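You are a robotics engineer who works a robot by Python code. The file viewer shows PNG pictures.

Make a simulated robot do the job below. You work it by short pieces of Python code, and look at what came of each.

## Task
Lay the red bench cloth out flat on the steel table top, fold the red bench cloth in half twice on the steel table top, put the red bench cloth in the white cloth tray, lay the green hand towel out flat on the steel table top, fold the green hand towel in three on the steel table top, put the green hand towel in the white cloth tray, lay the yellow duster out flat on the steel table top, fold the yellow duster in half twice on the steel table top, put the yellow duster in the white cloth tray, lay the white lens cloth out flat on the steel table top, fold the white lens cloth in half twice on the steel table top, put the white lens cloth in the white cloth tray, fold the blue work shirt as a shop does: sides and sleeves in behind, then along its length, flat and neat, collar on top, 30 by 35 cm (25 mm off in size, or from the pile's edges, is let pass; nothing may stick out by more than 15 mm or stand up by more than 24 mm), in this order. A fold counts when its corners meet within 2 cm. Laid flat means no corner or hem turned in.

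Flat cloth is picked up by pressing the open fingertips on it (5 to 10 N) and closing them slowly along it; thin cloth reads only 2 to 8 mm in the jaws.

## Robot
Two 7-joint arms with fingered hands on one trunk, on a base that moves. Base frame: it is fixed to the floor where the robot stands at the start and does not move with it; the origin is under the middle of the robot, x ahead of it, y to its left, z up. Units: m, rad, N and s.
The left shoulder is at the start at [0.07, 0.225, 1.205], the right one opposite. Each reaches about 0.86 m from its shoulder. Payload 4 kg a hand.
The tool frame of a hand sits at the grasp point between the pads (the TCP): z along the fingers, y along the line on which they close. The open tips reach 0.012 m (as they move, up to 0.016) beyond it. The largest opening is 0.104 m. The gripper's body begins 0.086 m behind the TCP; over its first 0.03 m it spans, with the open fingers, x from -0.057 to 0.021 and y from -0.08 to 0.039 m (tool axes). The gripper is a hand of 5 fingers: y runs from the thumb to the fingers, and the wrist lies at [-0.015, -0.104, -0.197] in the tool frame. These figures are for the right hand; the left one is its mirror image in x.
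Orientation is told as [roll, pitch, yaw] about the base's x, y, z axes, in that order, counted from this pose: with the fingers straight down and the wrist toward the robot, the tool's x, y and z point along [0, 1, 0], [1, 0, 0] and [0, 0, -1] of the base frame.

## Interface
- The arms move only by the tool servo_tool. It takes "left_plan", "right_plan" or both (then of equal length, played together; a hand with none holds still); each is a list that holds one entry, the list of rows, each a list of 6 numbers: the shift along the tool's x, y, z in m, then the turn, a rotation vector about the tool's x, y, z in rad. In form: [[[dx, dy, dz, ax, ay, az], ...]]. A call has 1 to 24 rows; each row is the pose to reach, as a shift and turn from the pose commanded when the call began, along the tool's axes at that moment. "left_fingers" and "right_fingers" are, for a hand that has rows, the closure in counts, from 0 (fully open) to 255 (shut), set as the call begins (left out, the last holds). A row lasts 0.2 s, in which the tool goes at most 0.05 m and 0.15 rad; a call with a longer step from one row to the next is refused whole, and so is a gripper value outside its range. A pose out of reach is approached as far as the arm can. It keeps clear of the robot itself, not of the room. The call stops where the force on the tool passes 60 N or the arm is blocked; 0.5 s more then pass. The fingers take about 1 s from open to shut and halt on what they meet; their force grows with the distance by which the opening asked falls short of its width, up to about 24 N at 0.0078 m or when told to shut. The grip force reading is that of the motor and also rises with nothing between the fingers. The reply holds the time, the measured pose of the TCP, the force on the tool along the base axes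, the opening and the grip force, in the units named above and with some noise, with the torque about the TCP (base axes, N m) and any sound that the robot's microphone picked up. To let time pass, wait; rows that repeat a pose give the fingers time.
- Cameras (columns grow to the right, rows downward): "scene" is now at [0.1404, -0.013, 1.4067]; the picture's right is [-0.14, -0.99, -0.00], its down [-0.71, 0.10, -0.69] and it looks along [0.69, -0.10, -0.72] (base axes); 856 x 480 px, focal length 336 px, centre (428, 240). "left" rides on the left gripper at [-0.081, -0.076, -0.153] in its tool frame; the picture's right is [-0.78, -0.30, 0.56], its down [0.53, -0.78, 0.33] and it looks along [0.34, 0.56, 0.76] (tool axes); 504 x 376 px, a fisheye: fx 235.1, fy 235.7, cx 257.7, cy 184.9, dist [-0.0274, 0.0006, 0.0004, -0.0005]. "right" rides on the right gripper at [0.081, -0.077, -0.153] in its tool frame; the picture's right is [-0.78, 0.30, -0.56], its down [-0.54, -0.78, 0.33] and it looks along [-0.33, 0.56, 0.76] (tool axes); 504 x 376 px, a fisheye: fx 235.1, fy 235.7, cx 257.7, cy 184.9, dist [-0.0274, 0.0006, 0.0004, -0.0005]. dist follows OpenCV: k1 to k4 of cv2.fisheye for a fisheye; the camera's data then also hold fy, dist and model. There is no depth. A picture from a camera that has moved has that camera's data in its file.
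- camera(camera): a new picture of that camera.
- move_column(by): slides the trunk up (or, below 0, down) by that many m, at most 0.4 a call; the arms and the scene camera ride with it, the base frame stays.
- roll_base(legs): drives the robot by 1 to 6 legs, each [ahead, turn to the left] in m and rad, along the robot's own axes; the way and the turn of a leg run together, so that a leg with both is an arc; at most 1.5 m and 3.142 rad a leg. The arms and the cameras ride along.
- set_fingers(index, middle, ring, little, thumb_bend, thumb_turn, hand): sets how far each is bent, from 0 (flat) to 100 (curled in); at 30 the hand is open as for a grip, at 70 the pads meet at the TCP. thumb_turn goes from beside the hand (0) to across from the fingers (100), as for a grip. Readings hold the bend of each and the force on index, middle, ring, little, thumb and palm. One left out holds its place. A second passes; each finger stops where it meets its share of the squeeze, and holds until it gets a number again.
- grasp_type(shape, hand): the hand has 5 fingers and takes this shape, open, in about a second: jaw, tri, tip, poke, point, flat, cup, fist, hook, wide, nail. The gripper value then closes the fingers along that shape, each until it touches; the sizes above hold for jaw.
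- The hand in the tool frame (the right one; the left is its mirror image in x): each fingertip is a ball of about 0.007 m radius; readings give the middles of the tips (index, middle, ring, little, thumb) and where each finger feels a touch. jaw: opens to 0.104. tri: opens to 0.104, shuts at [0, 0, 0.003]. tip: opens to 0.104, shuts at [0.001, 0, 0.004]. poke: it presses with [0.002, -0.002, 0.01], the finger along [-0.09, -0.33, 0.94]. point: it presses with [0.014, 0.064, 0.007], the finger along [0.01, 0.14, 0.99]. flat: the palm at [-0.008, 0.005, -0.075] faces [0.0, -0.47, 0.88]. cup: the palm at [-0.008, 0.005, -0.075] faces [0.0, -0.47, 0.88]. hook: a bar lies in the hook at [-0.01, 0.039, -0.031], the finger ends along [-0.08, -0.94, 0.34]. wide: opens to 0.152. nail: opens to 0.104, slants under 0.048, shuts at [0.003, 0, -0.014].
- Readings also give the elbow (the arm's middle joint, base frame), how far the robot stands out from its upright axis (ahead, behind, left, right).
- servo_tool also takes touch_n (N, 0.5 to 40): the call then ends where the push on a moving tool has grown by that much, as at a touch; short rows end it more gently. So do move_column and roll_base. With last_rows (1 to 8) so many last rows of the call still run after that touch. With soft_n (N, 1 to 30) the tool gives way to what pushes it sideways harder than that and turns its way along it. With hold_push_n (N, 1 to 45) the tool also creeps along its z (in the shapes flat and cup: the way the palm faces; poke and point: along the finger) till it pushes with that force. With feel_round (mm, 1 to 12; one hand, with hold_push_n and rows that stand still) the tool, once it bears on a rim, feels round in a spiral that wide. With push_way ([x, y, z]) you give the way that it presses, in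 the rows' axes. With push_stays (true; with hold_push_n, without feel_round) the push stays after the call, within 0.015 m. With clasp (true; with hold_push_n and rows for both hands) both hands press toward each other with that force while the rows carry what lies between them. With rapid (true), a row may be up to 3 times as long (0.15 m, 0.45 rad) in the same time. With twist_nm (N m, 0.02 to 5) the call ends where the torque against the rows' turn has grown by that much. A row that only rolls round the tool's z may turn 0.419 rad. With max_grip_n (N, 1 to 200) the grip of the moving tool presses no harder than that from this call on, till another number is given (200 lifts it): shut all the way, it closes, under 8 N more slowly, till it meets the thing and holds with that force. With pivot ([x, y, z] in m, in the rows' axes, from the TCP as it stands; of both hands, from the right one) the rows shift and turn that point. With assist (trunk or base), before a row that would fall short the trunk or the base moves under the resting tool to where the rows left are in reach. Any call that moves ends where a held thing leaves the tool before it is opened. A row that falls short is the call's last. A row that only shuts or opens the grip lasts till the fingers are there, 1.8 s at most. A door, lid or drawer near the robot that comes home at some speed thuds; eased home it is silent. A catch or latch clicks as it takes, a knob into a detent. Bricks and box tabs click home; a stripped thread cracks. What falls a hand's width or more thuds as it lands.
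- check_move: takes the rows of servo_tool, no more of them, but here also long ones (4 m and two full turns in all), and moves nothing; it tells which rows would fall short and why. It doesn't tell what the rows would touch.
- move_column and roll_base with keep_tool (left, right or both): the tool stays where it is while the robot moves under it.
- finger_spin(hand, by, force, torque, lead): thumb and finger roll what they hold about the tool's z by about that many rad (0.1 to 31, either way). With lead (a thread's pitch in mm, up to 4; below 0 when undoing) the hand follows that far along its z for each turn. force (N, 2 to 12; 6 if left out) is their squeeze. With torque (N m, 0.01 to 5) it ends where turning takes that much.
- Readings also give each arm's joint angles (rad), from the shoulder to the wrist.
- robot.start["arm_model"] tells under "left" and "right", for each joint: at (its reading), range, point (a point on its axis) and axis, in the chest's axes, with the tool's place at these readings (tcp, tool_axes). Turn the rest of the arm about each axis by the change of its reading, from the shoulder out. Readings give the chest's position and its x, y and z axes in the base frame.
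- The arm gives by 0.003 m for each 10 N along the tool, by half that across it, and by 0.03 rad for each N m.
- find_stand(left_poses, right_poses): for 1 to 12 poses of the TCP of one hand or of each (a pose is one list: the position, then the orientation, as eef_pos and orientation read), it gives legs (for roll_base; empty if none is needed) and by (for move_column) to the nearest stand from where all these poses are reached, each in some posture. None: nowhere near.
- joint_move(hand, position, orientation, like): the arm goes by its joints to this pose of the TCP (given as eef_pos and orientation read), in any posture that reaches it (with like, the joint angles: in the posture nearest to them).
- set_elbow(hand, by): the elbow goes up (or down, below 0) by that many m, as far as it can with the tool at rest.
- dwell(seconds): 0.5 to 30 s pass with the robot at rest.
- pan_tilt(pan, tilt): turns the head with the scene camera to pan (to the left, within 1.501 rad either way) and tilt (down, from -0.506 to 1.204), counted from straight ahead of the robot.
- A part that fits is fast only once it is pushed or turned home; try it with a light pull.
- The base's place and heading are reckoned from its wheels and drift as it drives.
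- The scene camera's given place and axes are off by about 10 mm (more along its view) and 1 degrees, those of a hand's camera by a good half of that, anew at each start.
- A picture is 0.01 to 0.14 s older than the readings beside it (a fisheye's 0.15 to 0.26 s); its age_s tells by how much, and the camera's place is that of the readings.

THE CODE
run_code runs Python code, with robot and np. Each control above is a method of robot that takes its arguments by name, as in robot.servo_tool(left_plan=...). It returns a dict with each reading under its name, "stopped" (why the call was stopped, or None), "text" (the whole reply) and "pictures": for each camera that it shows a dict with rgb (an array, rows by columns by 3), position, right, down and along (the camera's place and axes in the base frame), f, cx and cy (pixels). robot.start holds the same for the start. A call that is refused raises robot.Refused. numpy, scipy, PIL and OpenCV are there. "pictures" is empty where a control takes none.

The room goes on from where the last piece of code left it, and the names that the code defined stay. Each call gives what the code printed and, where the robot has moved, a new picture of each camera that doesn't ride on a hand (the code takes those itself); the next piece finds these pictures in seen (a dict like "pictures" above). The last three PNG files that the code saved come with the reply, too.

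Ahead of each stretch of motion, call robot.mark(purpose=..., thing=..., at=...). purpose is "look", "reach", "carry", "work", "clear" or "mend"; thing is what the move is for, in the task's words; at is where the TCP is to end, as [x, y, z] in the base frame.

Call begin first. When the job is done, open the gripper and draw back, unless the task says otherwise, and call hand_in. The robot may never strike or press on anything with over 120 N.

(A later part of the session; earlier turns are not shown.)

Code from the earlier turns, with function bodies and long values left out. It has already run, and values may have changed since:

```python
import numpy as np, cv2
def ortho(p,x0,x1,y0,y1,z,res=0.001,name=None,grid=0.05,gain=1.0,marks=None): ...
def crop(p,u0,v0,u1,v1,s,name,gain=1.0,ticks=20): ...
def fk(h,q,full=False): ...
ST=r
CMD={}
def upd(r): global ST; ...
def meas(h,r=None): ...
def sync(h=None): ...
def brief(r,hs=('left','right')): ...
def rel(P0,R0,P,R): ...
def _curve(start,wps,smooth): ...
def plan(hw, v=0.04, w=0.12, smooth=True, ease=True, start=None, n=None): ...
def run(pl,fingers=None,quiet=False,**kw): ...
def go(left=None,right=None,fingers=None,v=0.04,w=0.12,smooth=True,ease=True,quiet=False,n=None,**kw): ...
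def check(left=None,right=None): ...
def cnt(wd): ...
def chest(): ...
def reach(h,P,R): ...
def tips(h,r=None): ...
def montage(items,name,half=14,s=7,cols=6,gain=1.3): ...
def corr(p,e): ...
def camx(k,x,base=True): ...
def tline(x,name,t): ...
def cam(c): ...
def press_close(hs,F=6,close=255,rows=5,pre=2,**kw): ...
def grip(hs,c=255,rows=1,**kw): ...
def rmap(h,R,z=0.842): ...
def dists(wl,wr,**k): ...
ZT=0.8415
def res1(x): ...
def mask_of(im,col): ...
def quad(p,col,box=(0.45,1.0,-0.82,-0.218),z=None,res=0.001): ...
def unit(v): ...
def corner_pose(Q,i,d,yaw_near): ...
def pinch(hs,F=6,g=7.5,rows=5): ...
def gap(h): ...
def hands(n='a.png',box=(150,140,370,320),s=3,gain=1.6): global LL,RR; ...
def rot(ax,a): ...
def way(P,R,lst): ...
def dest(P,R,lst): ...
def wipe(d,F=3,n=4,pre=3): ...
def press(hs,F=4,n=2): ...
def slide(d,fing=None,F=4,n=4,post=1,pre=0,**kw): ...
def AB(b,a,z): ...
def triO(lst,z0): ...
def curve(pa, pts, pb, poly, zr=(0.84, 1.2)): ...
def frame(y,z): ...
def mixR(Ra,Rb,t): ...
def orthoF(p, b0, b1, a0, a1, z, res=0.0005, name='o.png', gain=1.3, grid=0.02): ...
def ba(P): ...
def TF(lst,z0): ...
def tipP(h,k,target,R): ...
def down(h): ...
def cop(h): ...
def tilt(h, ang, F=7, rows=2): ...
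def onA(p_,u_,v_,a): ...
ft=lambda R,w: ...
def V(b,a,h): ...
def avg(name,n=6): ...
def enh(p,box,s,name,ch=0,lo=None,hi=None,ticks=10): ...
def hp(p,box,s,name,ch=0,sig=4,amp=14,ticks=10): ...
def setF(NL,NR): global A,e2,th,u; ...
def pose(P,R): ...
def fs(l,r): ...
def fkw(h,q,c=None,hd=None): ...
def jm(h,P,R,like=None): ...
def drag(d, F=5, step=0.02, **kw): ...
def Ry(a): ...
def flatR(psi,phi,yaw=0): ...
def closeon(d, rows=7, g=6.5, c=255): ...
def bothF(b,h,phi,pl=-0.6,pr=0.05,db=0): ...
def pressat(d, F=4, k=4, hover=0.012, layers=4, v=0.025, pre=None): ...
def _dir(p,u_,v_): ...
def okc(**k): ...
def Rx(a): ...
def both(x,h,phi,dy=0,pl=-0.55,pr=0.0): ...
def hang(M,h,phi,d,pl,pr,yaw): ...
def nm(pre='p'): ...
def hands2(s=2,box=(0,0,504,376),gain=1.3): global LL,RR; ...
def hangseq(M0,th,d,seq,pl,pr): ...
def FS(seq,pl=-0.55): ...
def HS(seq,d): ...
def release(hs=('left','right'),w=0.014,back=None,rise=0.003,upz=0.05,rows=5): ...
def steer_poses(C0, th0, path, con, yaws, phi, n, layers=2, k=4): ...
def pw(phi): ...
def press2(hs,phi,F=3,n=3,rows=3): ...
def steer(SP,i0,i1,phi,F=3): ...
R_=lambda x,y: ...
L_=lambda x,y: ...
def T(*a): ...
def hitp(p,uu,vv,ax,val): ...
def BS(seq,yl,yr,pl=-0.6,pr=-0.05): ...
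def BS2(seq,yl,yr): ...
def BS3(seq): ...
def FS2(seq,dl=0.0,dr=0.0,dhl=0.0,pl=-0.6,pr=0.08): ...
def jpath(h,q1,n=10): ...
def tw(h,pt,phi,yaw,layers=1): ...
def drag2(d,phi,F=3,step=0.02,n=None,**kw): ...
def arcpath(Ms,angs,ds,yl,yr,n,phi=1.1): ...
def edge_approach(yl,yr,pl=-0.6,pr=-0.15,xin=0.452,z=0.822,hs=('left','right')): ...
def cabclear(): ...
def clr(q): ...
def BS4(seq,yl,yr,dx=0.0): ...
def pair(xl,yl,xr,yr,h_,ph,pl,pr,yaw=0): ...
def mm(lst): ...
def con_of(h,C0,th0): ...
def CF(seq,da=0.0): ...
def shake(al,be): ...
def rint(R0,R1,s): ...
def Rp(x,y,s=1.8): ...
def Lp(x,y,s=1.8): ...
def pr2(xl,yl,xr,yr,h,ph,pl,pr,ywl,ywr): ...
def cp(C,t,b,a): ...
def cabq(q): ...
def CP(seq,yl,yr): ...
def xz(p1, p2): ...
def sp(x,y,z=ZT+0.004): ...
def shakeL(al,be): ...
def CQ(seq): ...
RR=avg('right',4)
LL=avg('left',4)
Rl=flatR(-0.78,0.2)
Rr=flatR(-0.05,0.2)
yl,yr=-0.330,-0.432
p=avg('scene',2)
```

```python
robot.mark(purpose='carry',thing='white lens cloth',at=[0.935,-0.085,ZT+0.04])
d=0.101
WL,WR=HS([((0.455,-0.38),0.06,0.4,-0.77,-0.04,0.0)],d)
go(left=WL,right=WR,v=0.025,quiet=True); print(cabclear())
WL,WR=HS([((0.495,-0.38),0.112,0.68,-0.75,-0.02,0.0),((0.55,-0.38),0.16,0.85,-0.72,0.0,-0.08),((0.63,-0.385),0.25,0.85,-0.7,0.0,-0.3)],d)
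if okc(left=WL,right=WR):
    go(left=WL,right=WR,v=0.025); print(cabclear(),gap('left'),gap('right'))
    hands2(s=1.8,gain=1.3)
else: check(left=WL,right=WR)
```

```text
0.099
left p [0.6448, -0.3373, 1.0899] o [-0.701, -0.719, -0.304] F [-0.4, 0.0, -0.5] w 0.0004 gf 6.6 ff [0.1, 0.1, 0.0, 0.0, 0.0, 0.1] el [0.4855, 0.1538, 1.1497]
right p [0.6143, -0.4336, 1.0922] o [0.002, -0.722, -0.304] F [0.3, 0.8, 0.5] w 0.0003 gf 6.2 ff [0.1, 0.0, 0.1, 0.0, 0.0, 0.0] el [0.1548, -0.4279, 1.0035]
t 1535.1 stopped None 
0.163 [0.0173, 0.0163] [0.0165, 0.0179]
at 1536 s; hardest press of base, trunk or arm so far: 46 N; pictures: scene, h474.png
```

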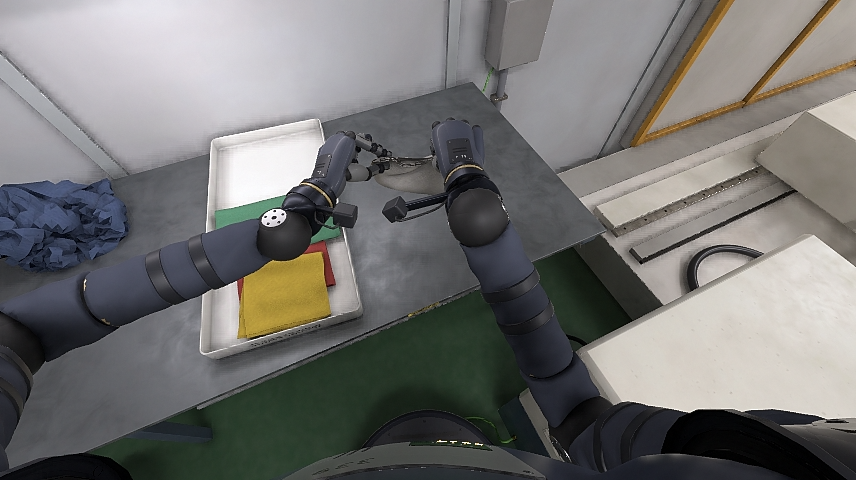

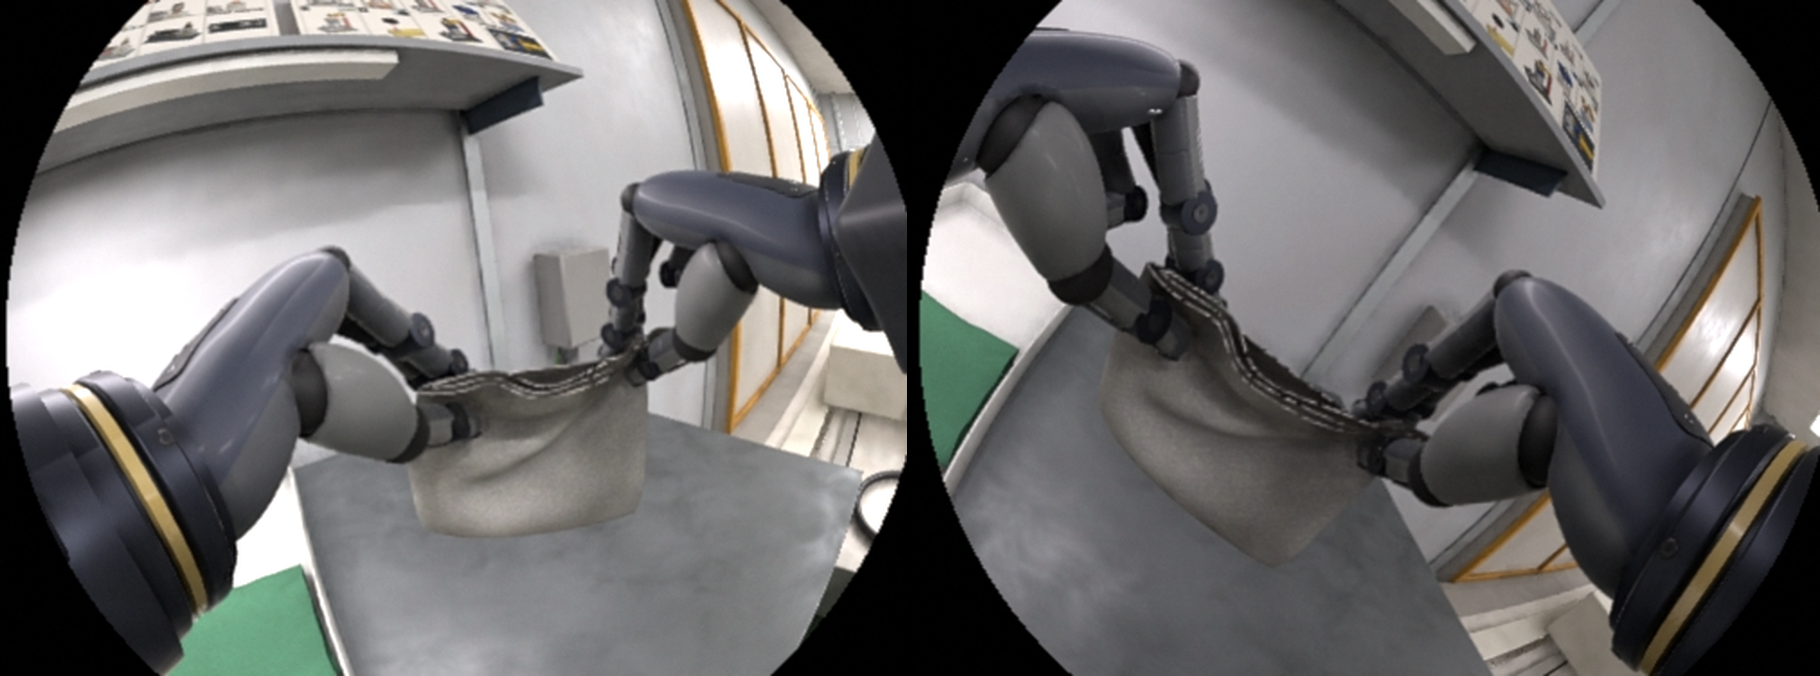

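```python
r=upd(robot.roll_base(legs=[[0.143,0.42]])); sync(); print(r['stopped'],ST['robot x, y, heading'],chest(),gap('left'),gap('right'))
p=avg('scene',3); ortho(p,0.42,1.16,-0.45,0.60,ZT+0.003,res=0.001,name=nm('o'),grid=0.1,gain=1.0)
print(CMD['left'][0],CMD['right'][0])
```

```text
None [0.2382, -0.1962, 0.064] (array([ 0.2377, -0.1937,  1.3239]), 0.064) [0.0173, 0.0163] [0.0151, 0.0179]
[ 0.8041 -0.1182  1.0888] [ 0.8165 -0.2175  1.0905]
at 1544 s; hardest press of base, trunk or arm so far: 46 N; pictures: scene, o475.png
```

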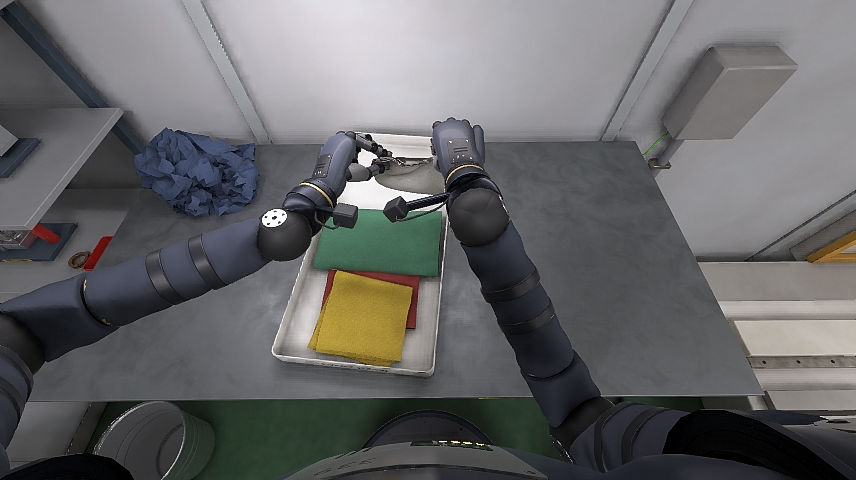

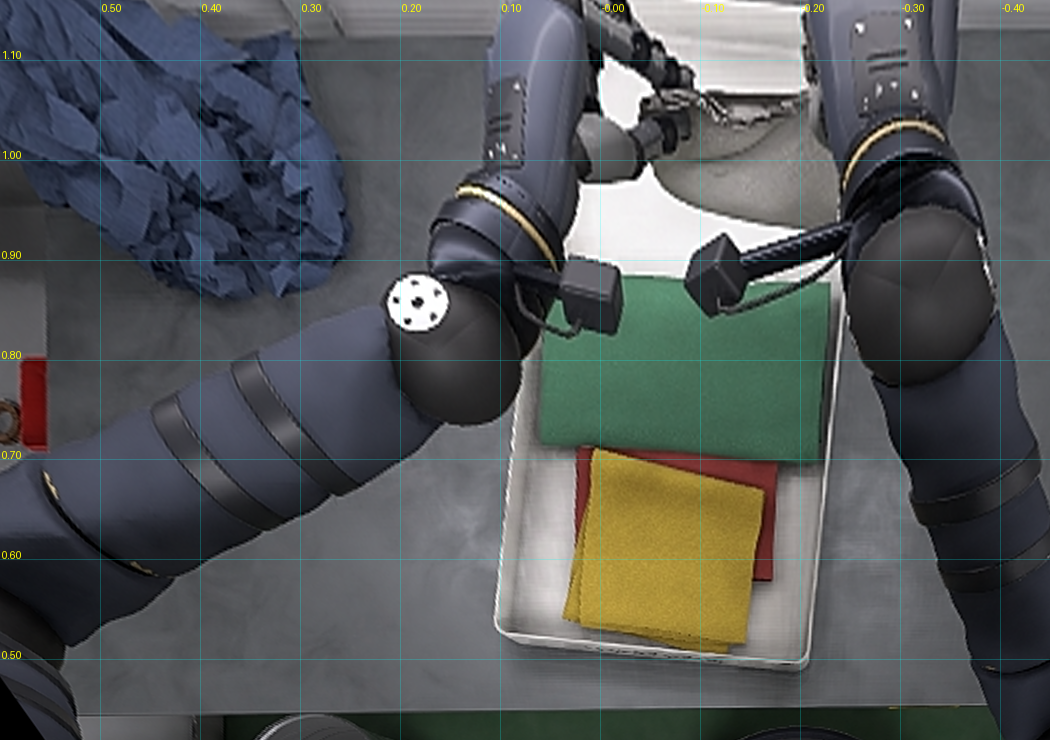

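```python
hands2(s=1.8,gain=1.3)
B=T(Lp(637,512),Rp(1277,566)); print(B-CMD['right'][0])
seq=[((0.92,-0.14),0.21,0.85,-0.68,0.0,0.03),((1.02,-0.125),0.15,0.85,-0.66,0.02,0.0),((1.012,-0.125),0.11,0.85,-0.66,0.02,0.0),((0.975,-0.125),0.07,0.9,-0.66,0.02,0.0),((0.94,-0.125),0.04,1.0,-0.66,0.02,0.0)]
WL,WR=HS(seq,0.104)
c=check(left=WL,right=WR)
```

```text
[ 0.8261 -0.2353  0.9639] [0.0021, 0.0021]
[ 0.0096 -0.0178 -0.1266]
every row is in reach
left fingertips at the last pose, as now bent (base frame): [[0.94, -0.083, 0.886], [0.946, -0.071, 0.876], [0.916, -0.014, 0.911], [0.916, -0.001, 0.907], [0.93, -0.077, 0.873]]
right fingertips at the last pose, as now bent (base frame): [[0.941, -0.169, 0.88], [0.944, -0.187, 0.88], [0.9, -0.205, 0.936], [0.895, -0.217, 0.938], [0.93, -0.178, 0.873]]
at 1550 s; hardest press of base, trunk or arm so far: 46 N; pictures: scene, h476.png
```

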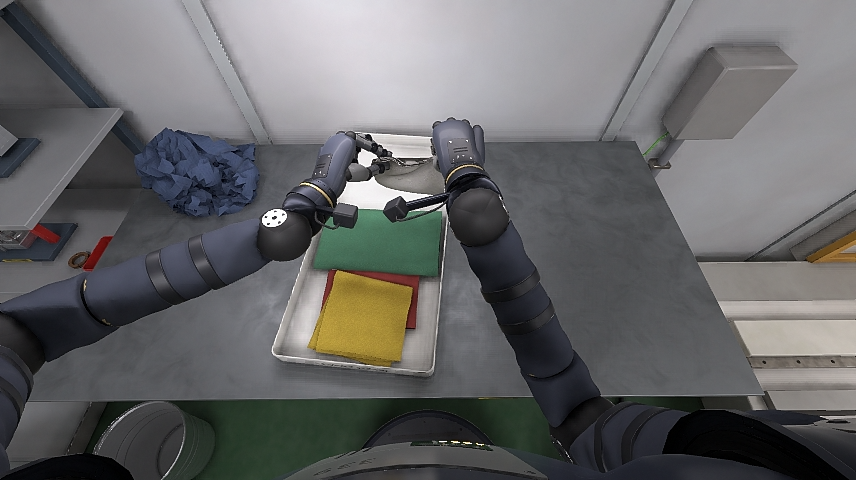

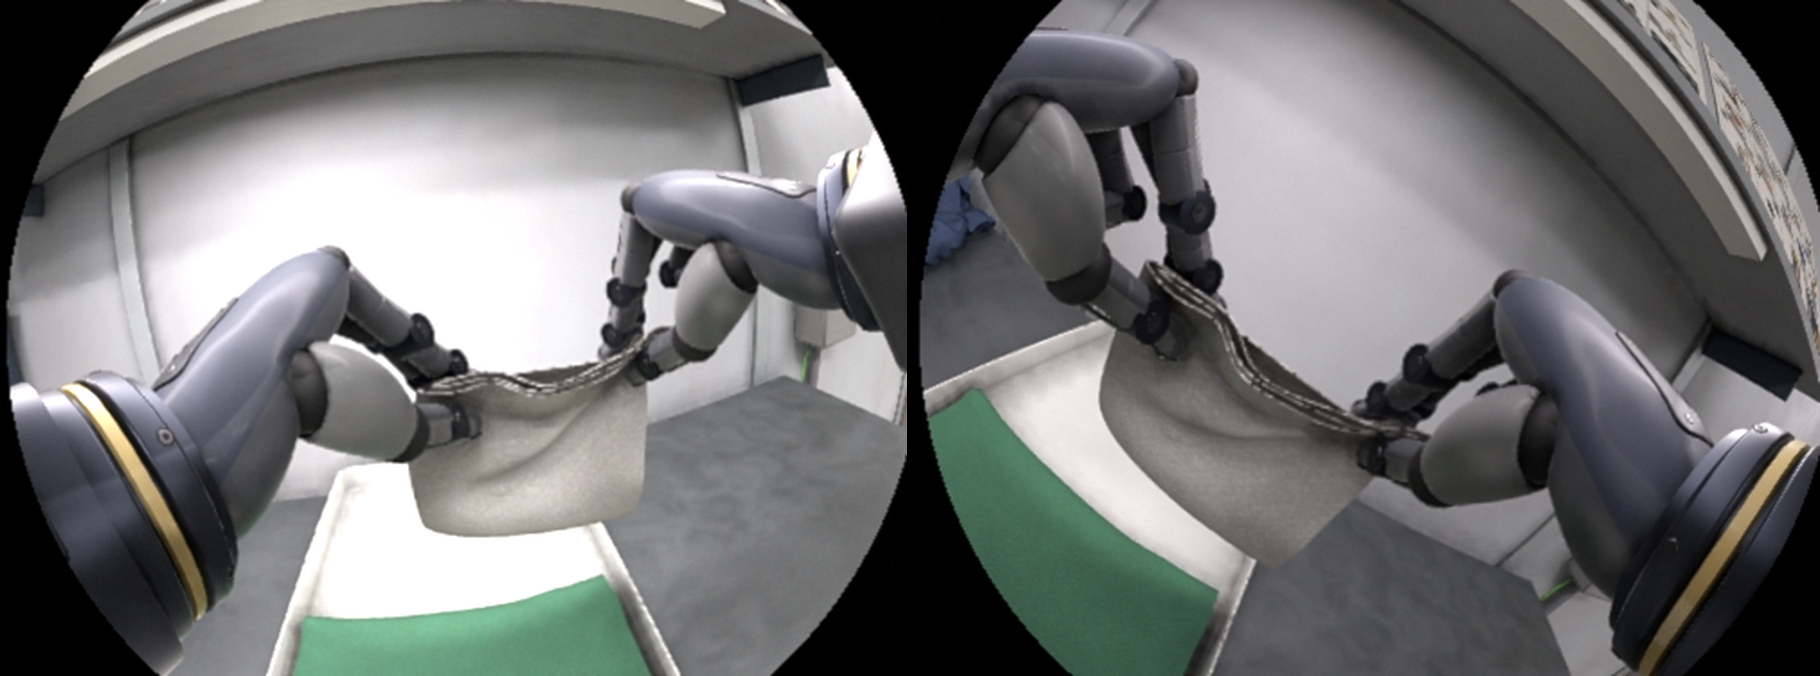

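```python
seq=[((0.93,-0.14),0.21,0.83,-0.68,0.0,0.03),((1.035,-0.122),0.15,0.78,-0.66,0.02,0.0),((1.035,-0.122),0.122,0.78,-0.66,0.02,0.0),((1.0,-0.122),0.085,0.82,-0.66,0.02,0.0),((0.972,-0.122),0.058,0.88,-0.66,0.02,0.0)]
WL,WR=HS(seq,0.104)
if okc(left=WL,right=WR):
    go(left=WL,right=WR,v=0.025); print(gap('left'),gap('right'))
    hands2(s=1.8,gain=1.1)
else: check(left=WL,right=WR)
```

```text
left hand would fall short: row 3, 4 (row 3: the arm is stretched; short by 0.027 m and 0.0 rad; another posture of the arm reaches the last pose; with assist the robot looks for a place from which the rows are in reach)
left fingertips at the last pose, as now bent (base frame): [[0.971, -0.08, 0.904], [0.979, -0.068, 0.895], [0.944, -0.011, 0.926], [0.945, 0.002, 0.922], [0.964, -0.074, 0.89]]
right fingertips at the last pose, as now bent (base frame): [[0.973, -0.166, 0.898], [0.976, -0.184, 0.899], [0.925, -0.202, 0.949], [0.921, -0.214, 0.951], [0.964, -0.175, 0.89]]
at 1555 s; hardest press of base, trunk or arm so far: 46 N; pictures: scene
```

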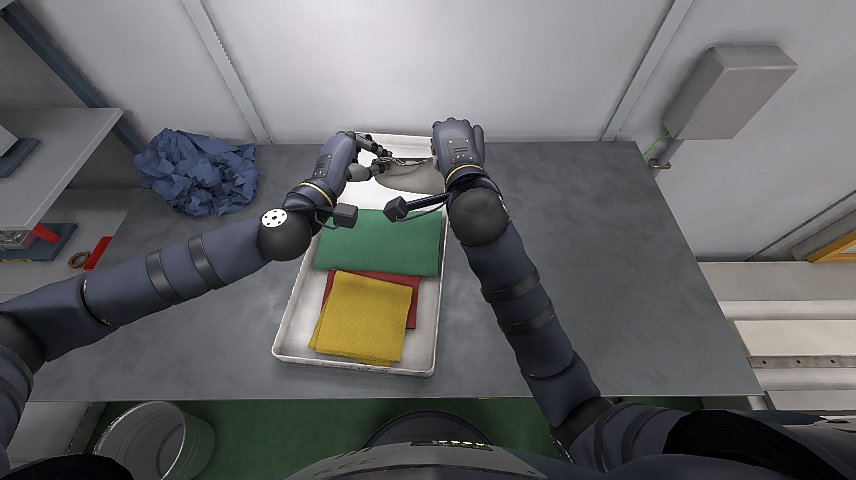

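```python
r=upd(robot.move_column(by=-0.08,keep_tool='both')); sync(); print(r['stopped'],chest(),ST['right_elbow'],ST['left_elbow'])
if okc(left=WL,right=WR):
    go(left=WL,right=WR,v=0.025); print(gap('left'),gap('right'))
    hands2(s=1.8,gain=1.1)
else: check(left=WL,right=WR)
```

```text
None (array([ 0.2377, -0.1946,  1.2465]), 0.064) [0.4455, -0.3839, 0.94] [0.4778, 0.2781, 1.1228]
left p [0.9731, -0.0707, 0.8984] o [-0.664, -0.69, 0.006] F [-1.3, -0.5, 0.0] w 0.0004 gf 6.8 ff [0.0, 0.0, 0.0, 0.1, 0.1, 0.0] el [0.5008, 0.124, 1.0019]
right p [0.969, -0.1737, 0.8991] o [0.02, -0.69, 0.002] F [0.8, 1.3, -0.3] w 0.0003 gf 6.7 ff [0.0, 0.0, 0.0, 0.0, 0.0, 0.0] el [0.5308, -0.3957, 0.9859]
t 1560.9 stopped None 
[0.0173, 0.0163] [0.0164, 0.0179]
at 1562 s; hardest press of base, trunk or arm so far: 46 N; pictures: scene, h477.png
```

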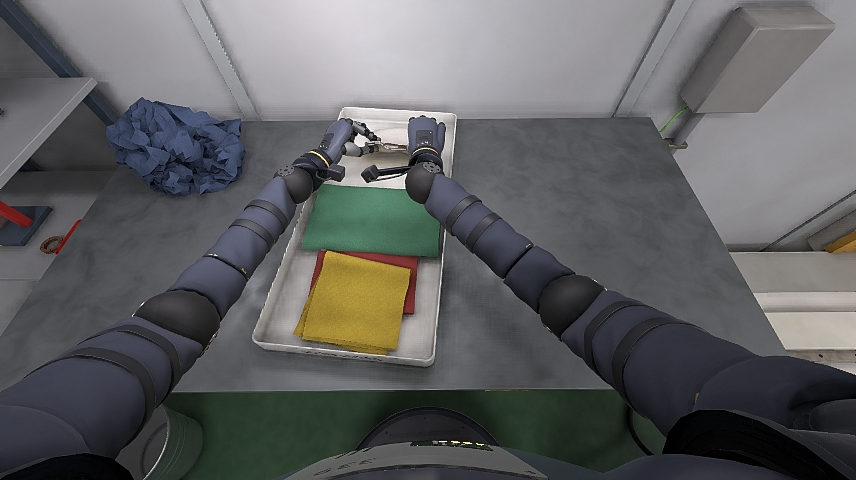

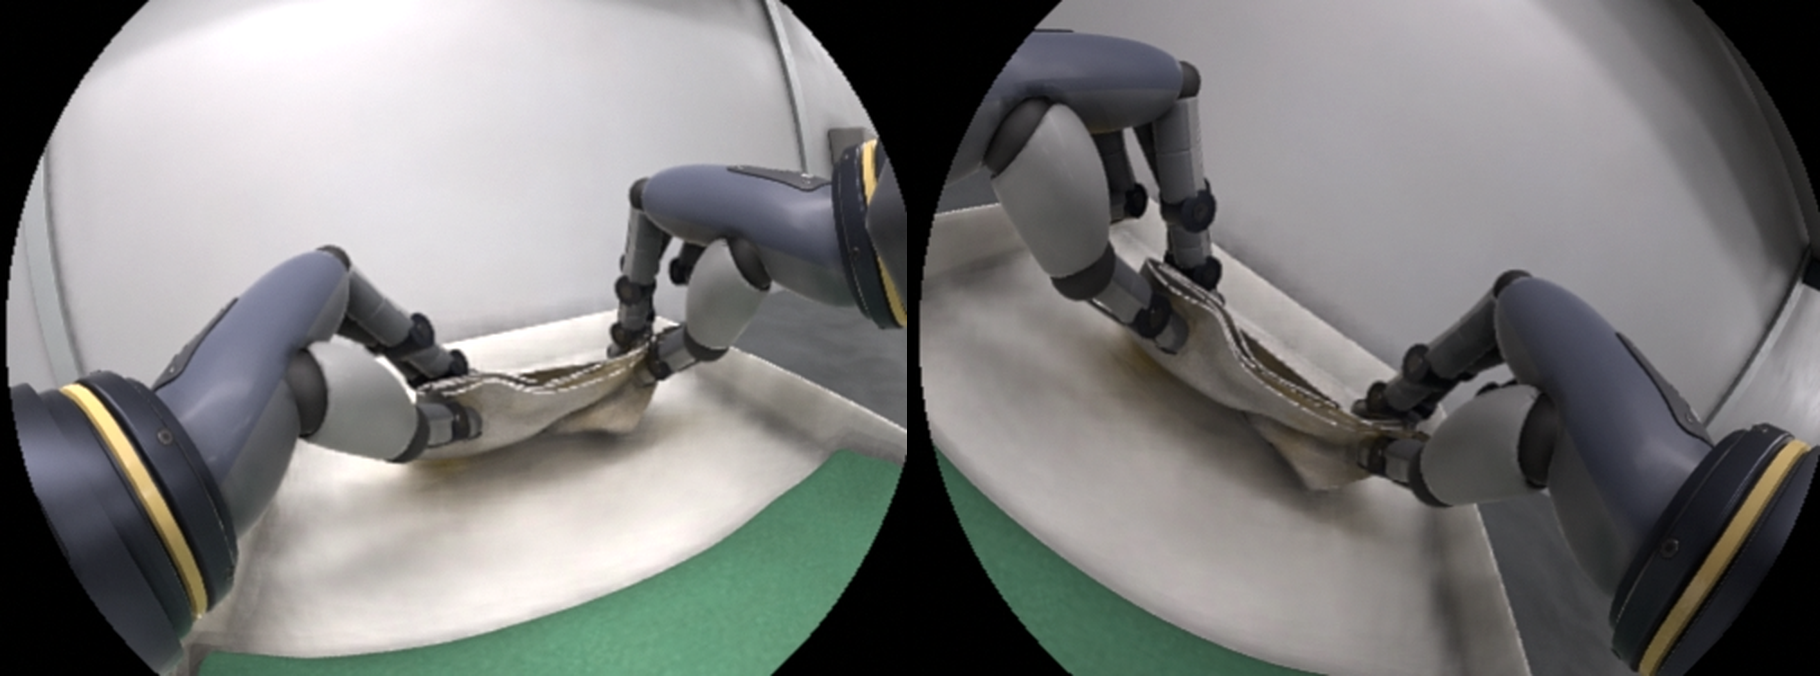

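```python
RR=avg('right',4); LL=avg('left',4)
crop(RR,120,170,300,290,6,nm('c'),gain=1.7,ticks=10)
crop(LL,230,170,390,270,7,nm('c'),gain=1.2,ticks=10)
print(T((LL,353,240),(RR,225,272)), T((LL,308,239),(RR,192,236)))
p=avg('scene',4); crop(p,330,100,470,190,8,nm('c'),gain=0.9,ticks=10)
```

```text
[ 0.9627 -0.1669  0.8527] [0.0021, 0.0021]
[ 1.0022 -0.1341  0.845 ] [0.0007, 0.0007]
[ 0.9627 -0.1669  0.8527] [ 1.0022 -0.1341  0.845 ]
at 1570 s; hardest press of base, trunk or arm so far: 46 N; pictures: c478.png, c479.png, c480.png
```

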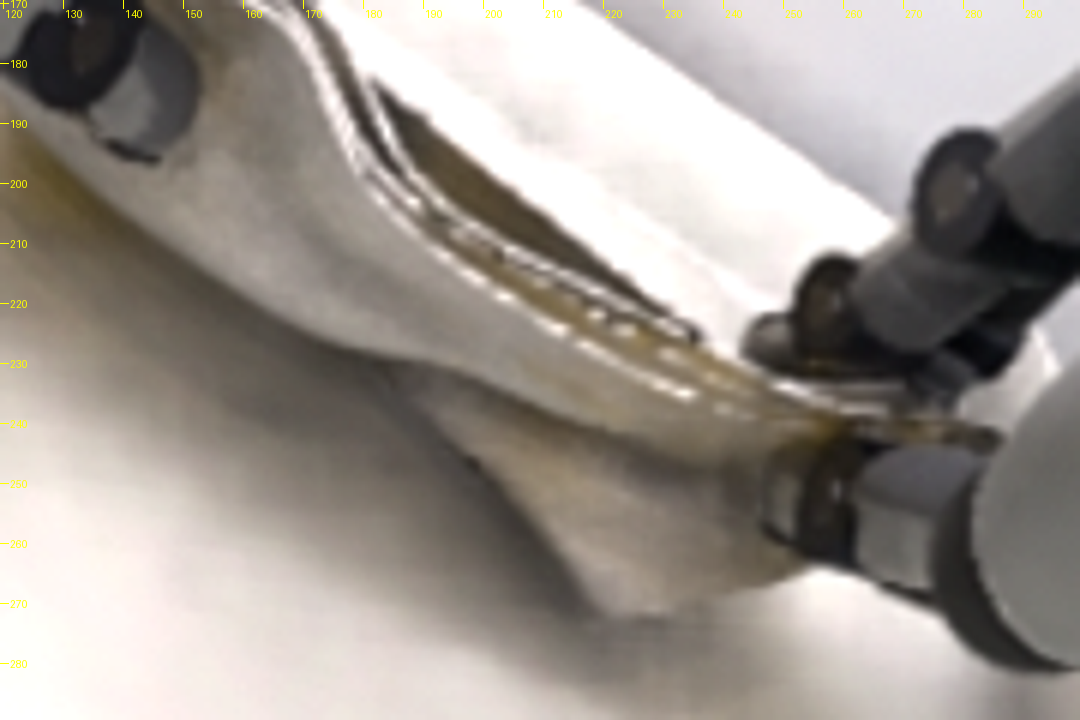

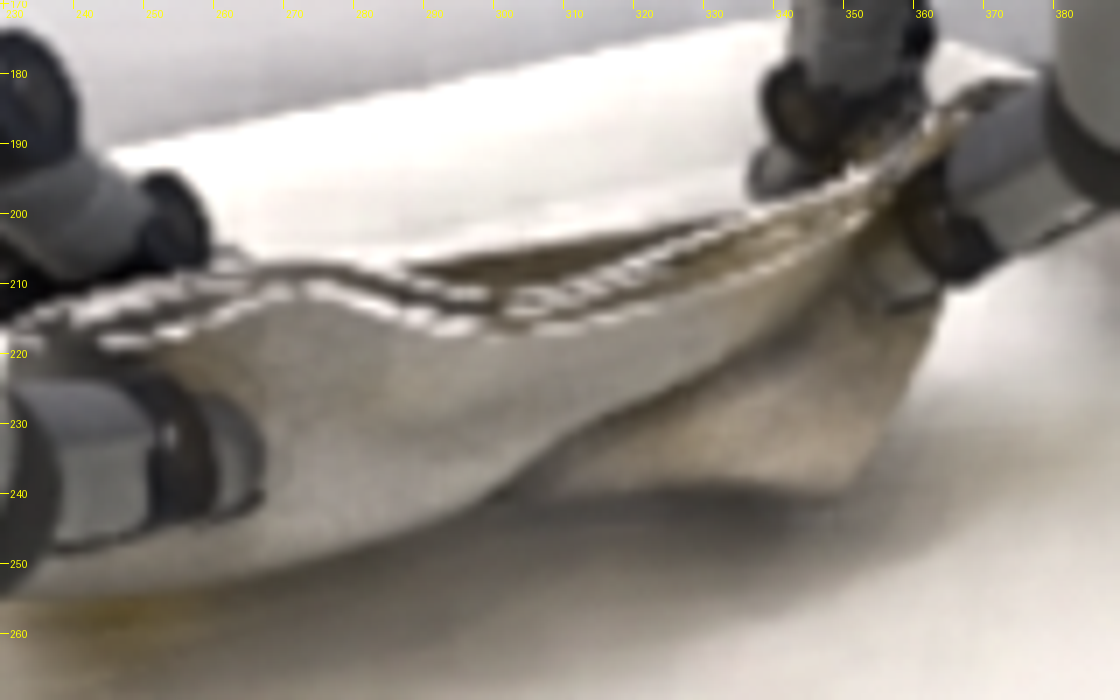

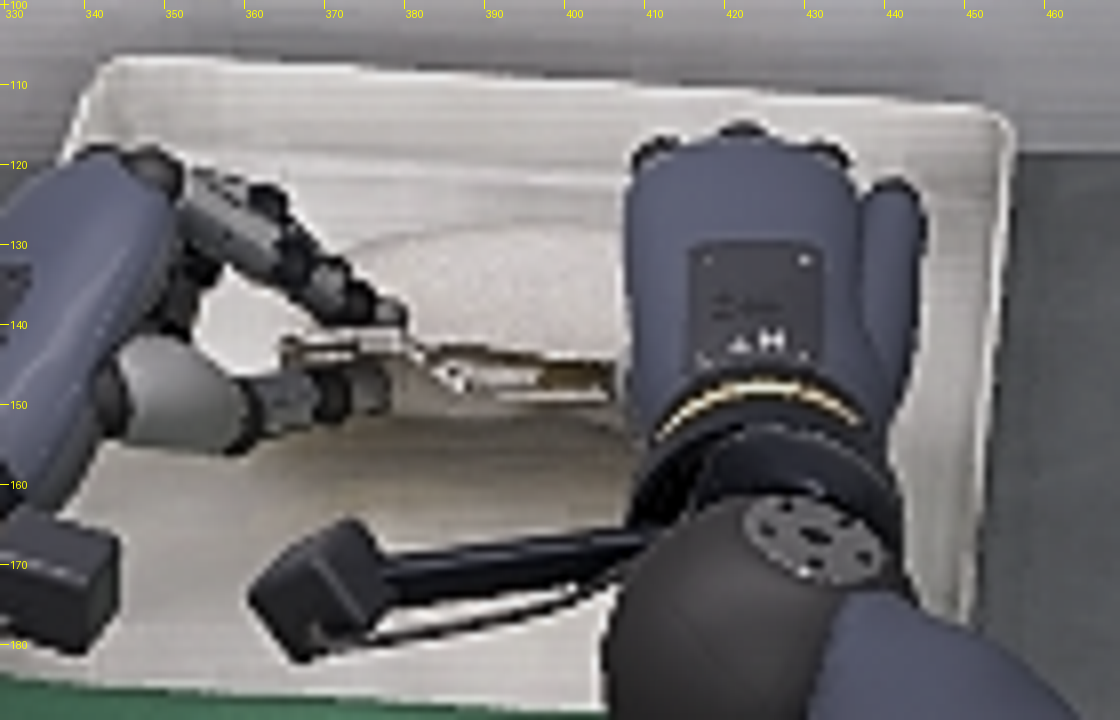

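```python
seq=[((0.948,-0.122),0.048,0.88,-0.68,0.0,0.0),((0.928,-0.122),0.038,0.88,-0.7,-0.02,0.0)]
WL,WR=HS(seq,0.105)
go(left=WL,right=WR,v=0.015); print(gap('left'),gap('right'))
hands2(s=3,box=(100,130,400,310),gain=1.3)
p=avg('scene',4); crop(p,330,100,470,200,8,nm('c'),gain=0.9,ticks=10)
```

```text
left p [0.9275, -0.0693, 0.876] o [-0.692, -0.69, -0.001] F [-0.2, -1.5, -0.5] w 0.0004 gf 6.8 ff [0.1, 0.0, 0.0, 0.1, 0.1, 0.0] el [0.4568, 0.1404, 0.9765]
right p [0.9263, -0.1743, 0.8801] o [-0.012, -0.689, 0.001] F [0.5, 1.7, -0.9] w 0.0003 gf 6.1 ff [0.1, 0.1, 0.1, 0.0, 0.1, 0.0] el [0.5019, -0.406, 0.9694]
t 1571.3 stopped None 
[0.0173, 0.0163] [0.0164, 0.0179]
at 1572 s; hardest press of base, trunk or arm so far: 46 N; pictures: scene, h481.png, c482.png
```

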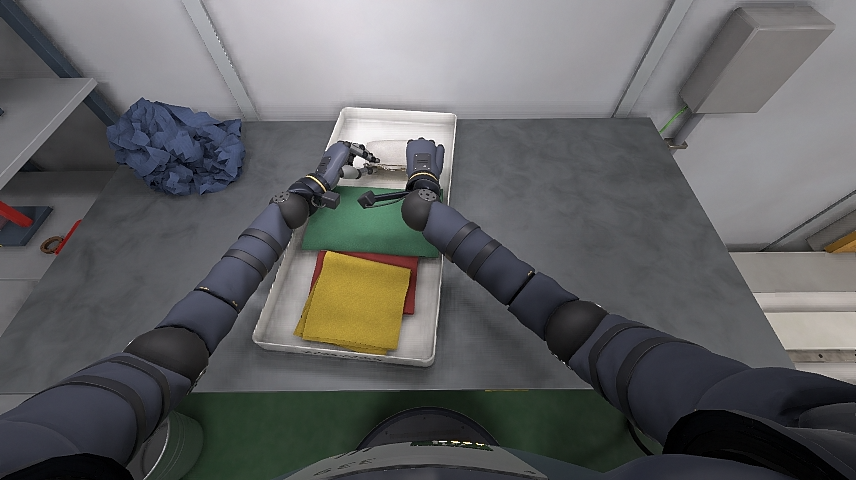

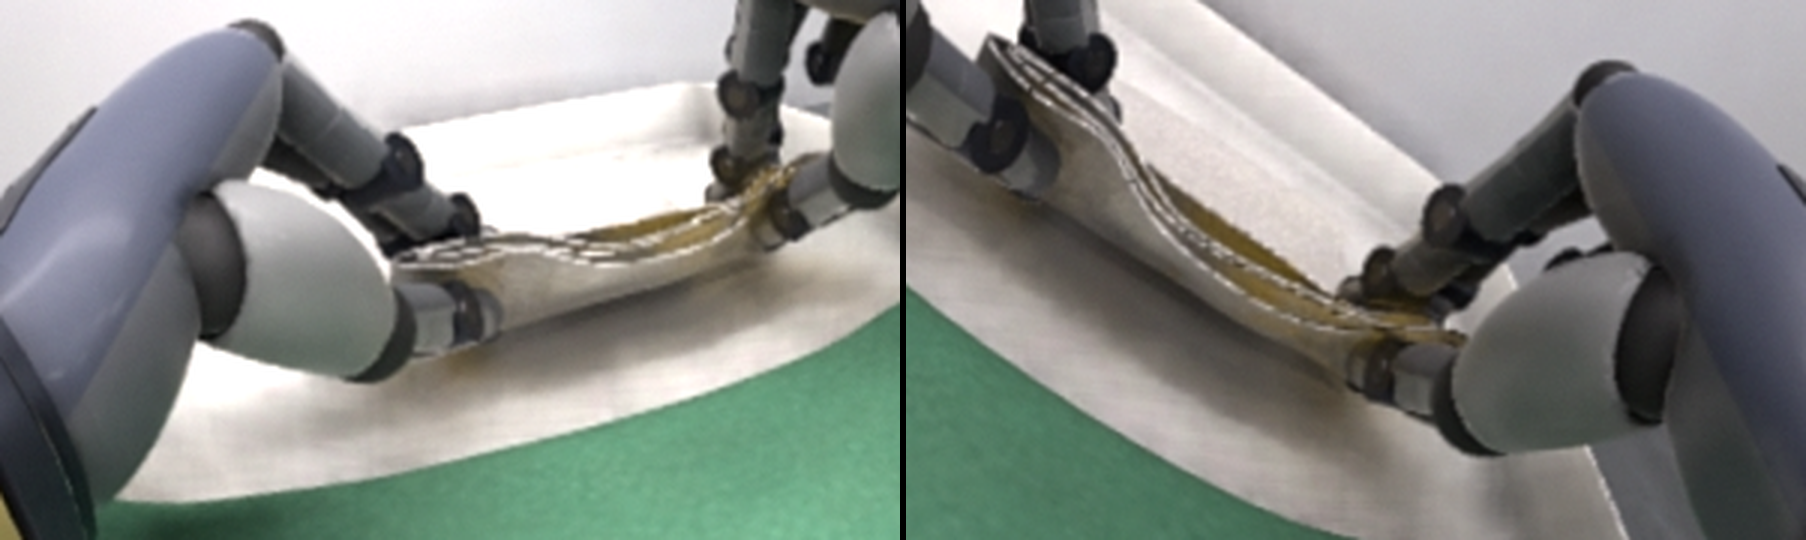

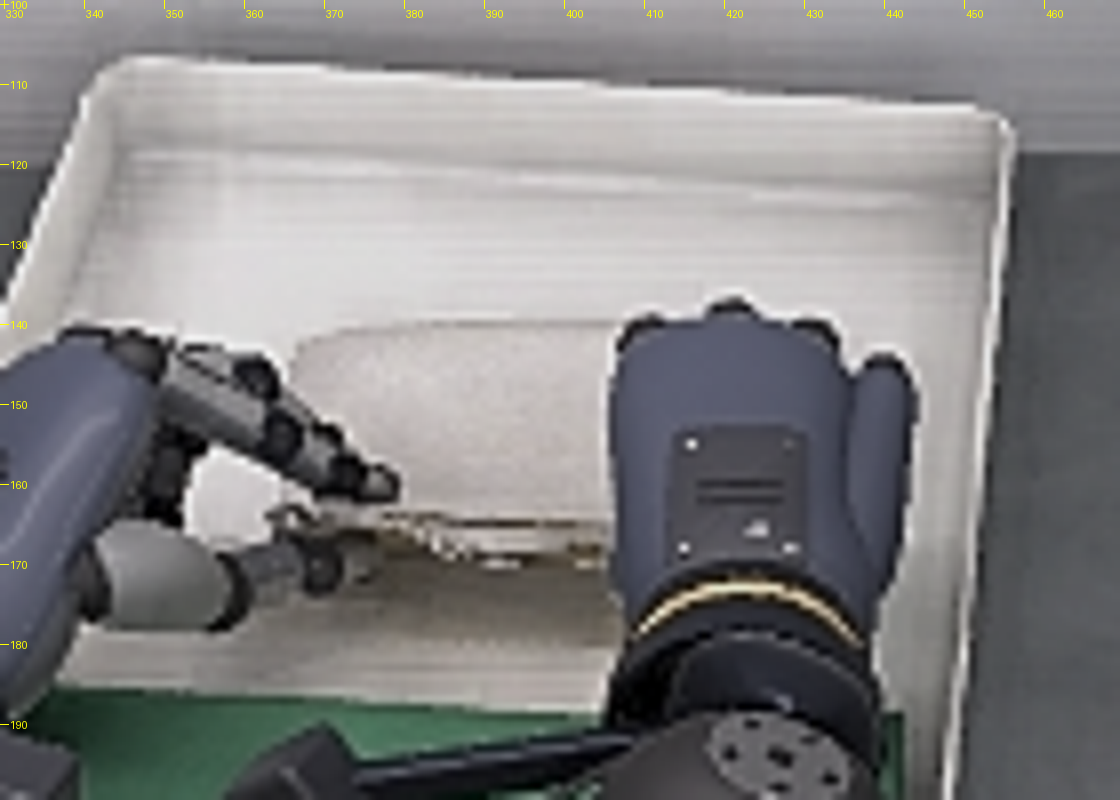

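```python
robot.mark(purpose='clear',thing='white lens cloth',at=[0.87,-0.04,ZT+0.11])
release(w=0.022,rise=0.005)
WL=[(np.array([0.905,-0.060,ZT+0.047]),flatR(-0.68,0.92)),(np.array([0.88,-0.048,ZT+0.06]),flatR(-0.6,0.98)),(np.array([0.865,-0.035,ZT+0.11]),flatR(-0.45,1.1))]
WR=[(np.array([0.905,-0.183,ZT+0.047]),flatR(-0.02,0.92)),(np.array([0.88,-0.193,ZT+0.06]),flatR(0,0.98)),(np.array([0.865,-0.205,ZT+0.11]),flatR(0,1.1))]
go(left=WL,right=WR,v=0.018,quiet=True)
hands2(s=1.8,gain=1.0)
p=avg('scene',4); crop(p,330,100,470,200,8,nm('c'),gain=0.9,ticks=10)
```

```text
[[0.0394, 0.0393], [0.0379, 0.0383]]
at 1576 s; hardest press of base, trunk or arm so far: 46 N; pictures: scene, h483.png, c484.png
```

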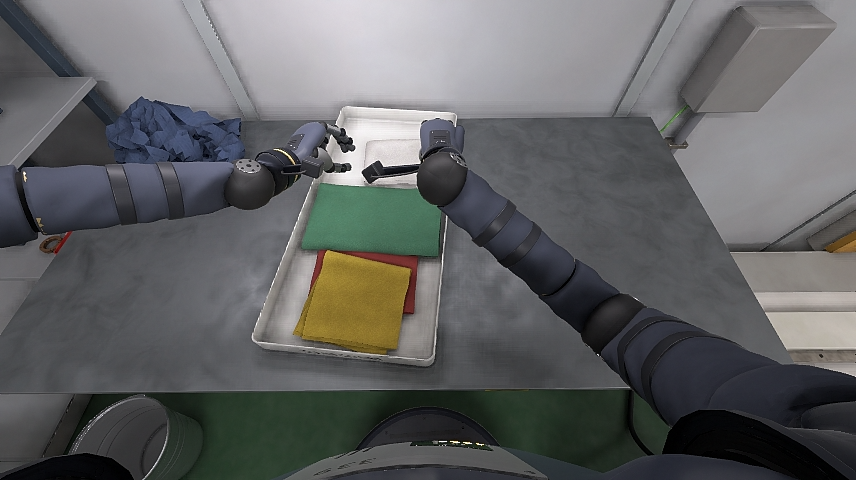

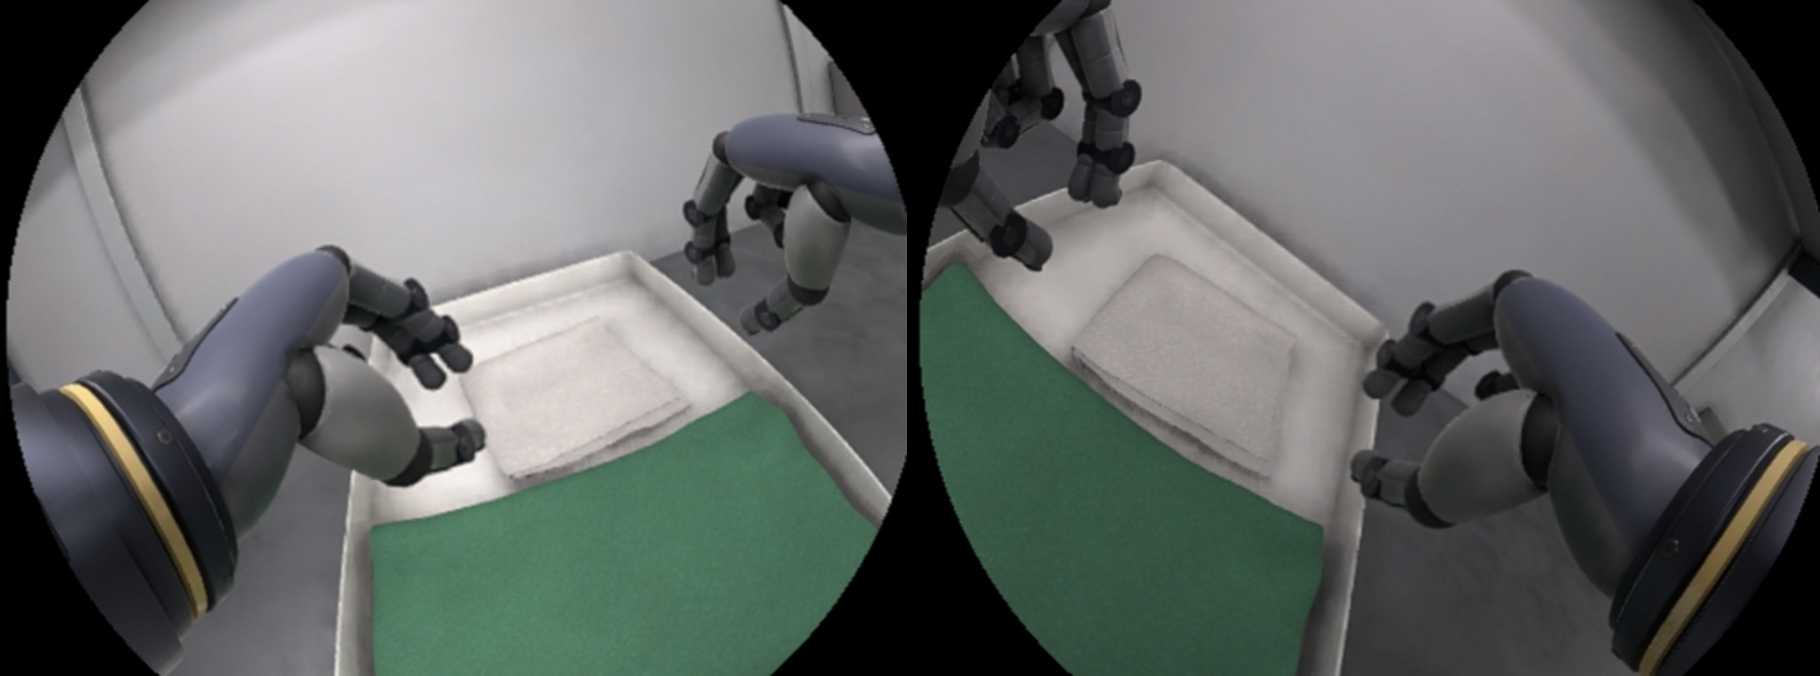

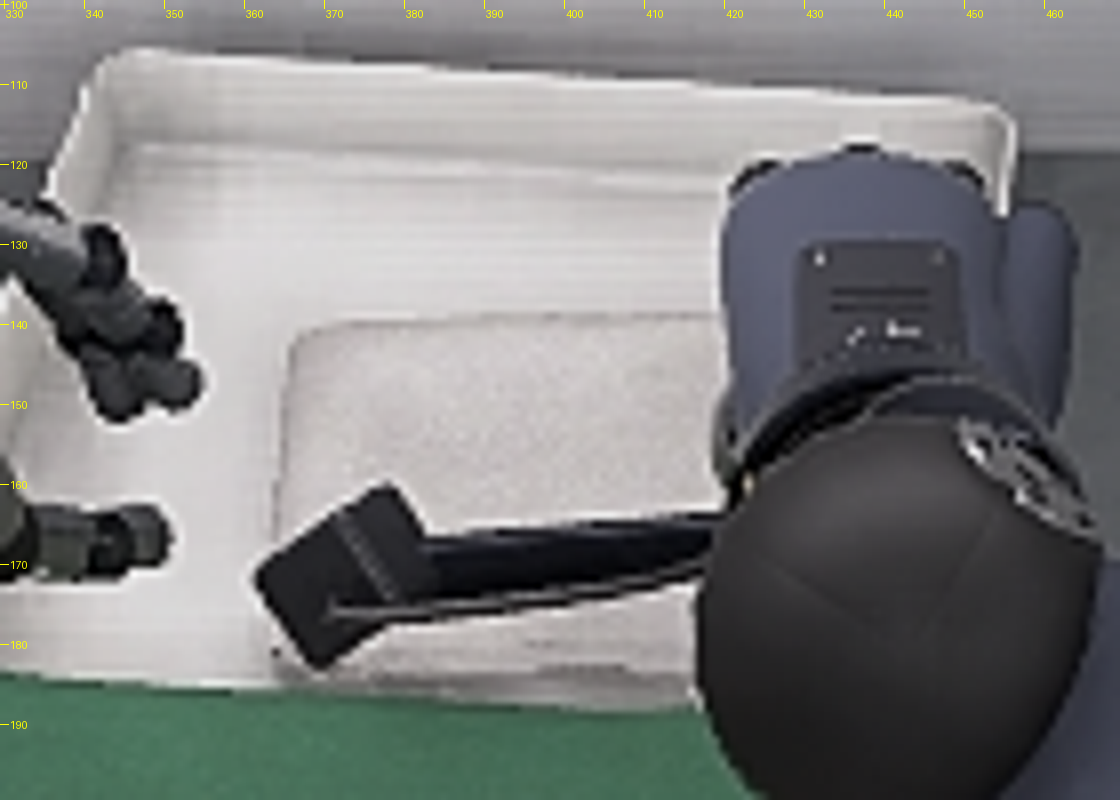

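```python
RR=avg('right',5); LL=avg('left',5)
crop(RR,130,170,240,280,9,nm('c'),gain=1.4,ticks=10)
crop(LL,310,165,400,265,10,nm('c'),gain=1.05,ticks=10)
crop(p,90,80,260,200,7,nm('c'),gain=1.6,ticks=10)
```

```text
at 1576 s; hardest press of base, trunk or arm so far: 46 N; pictures: c485.png, c486.png, c487.png
```

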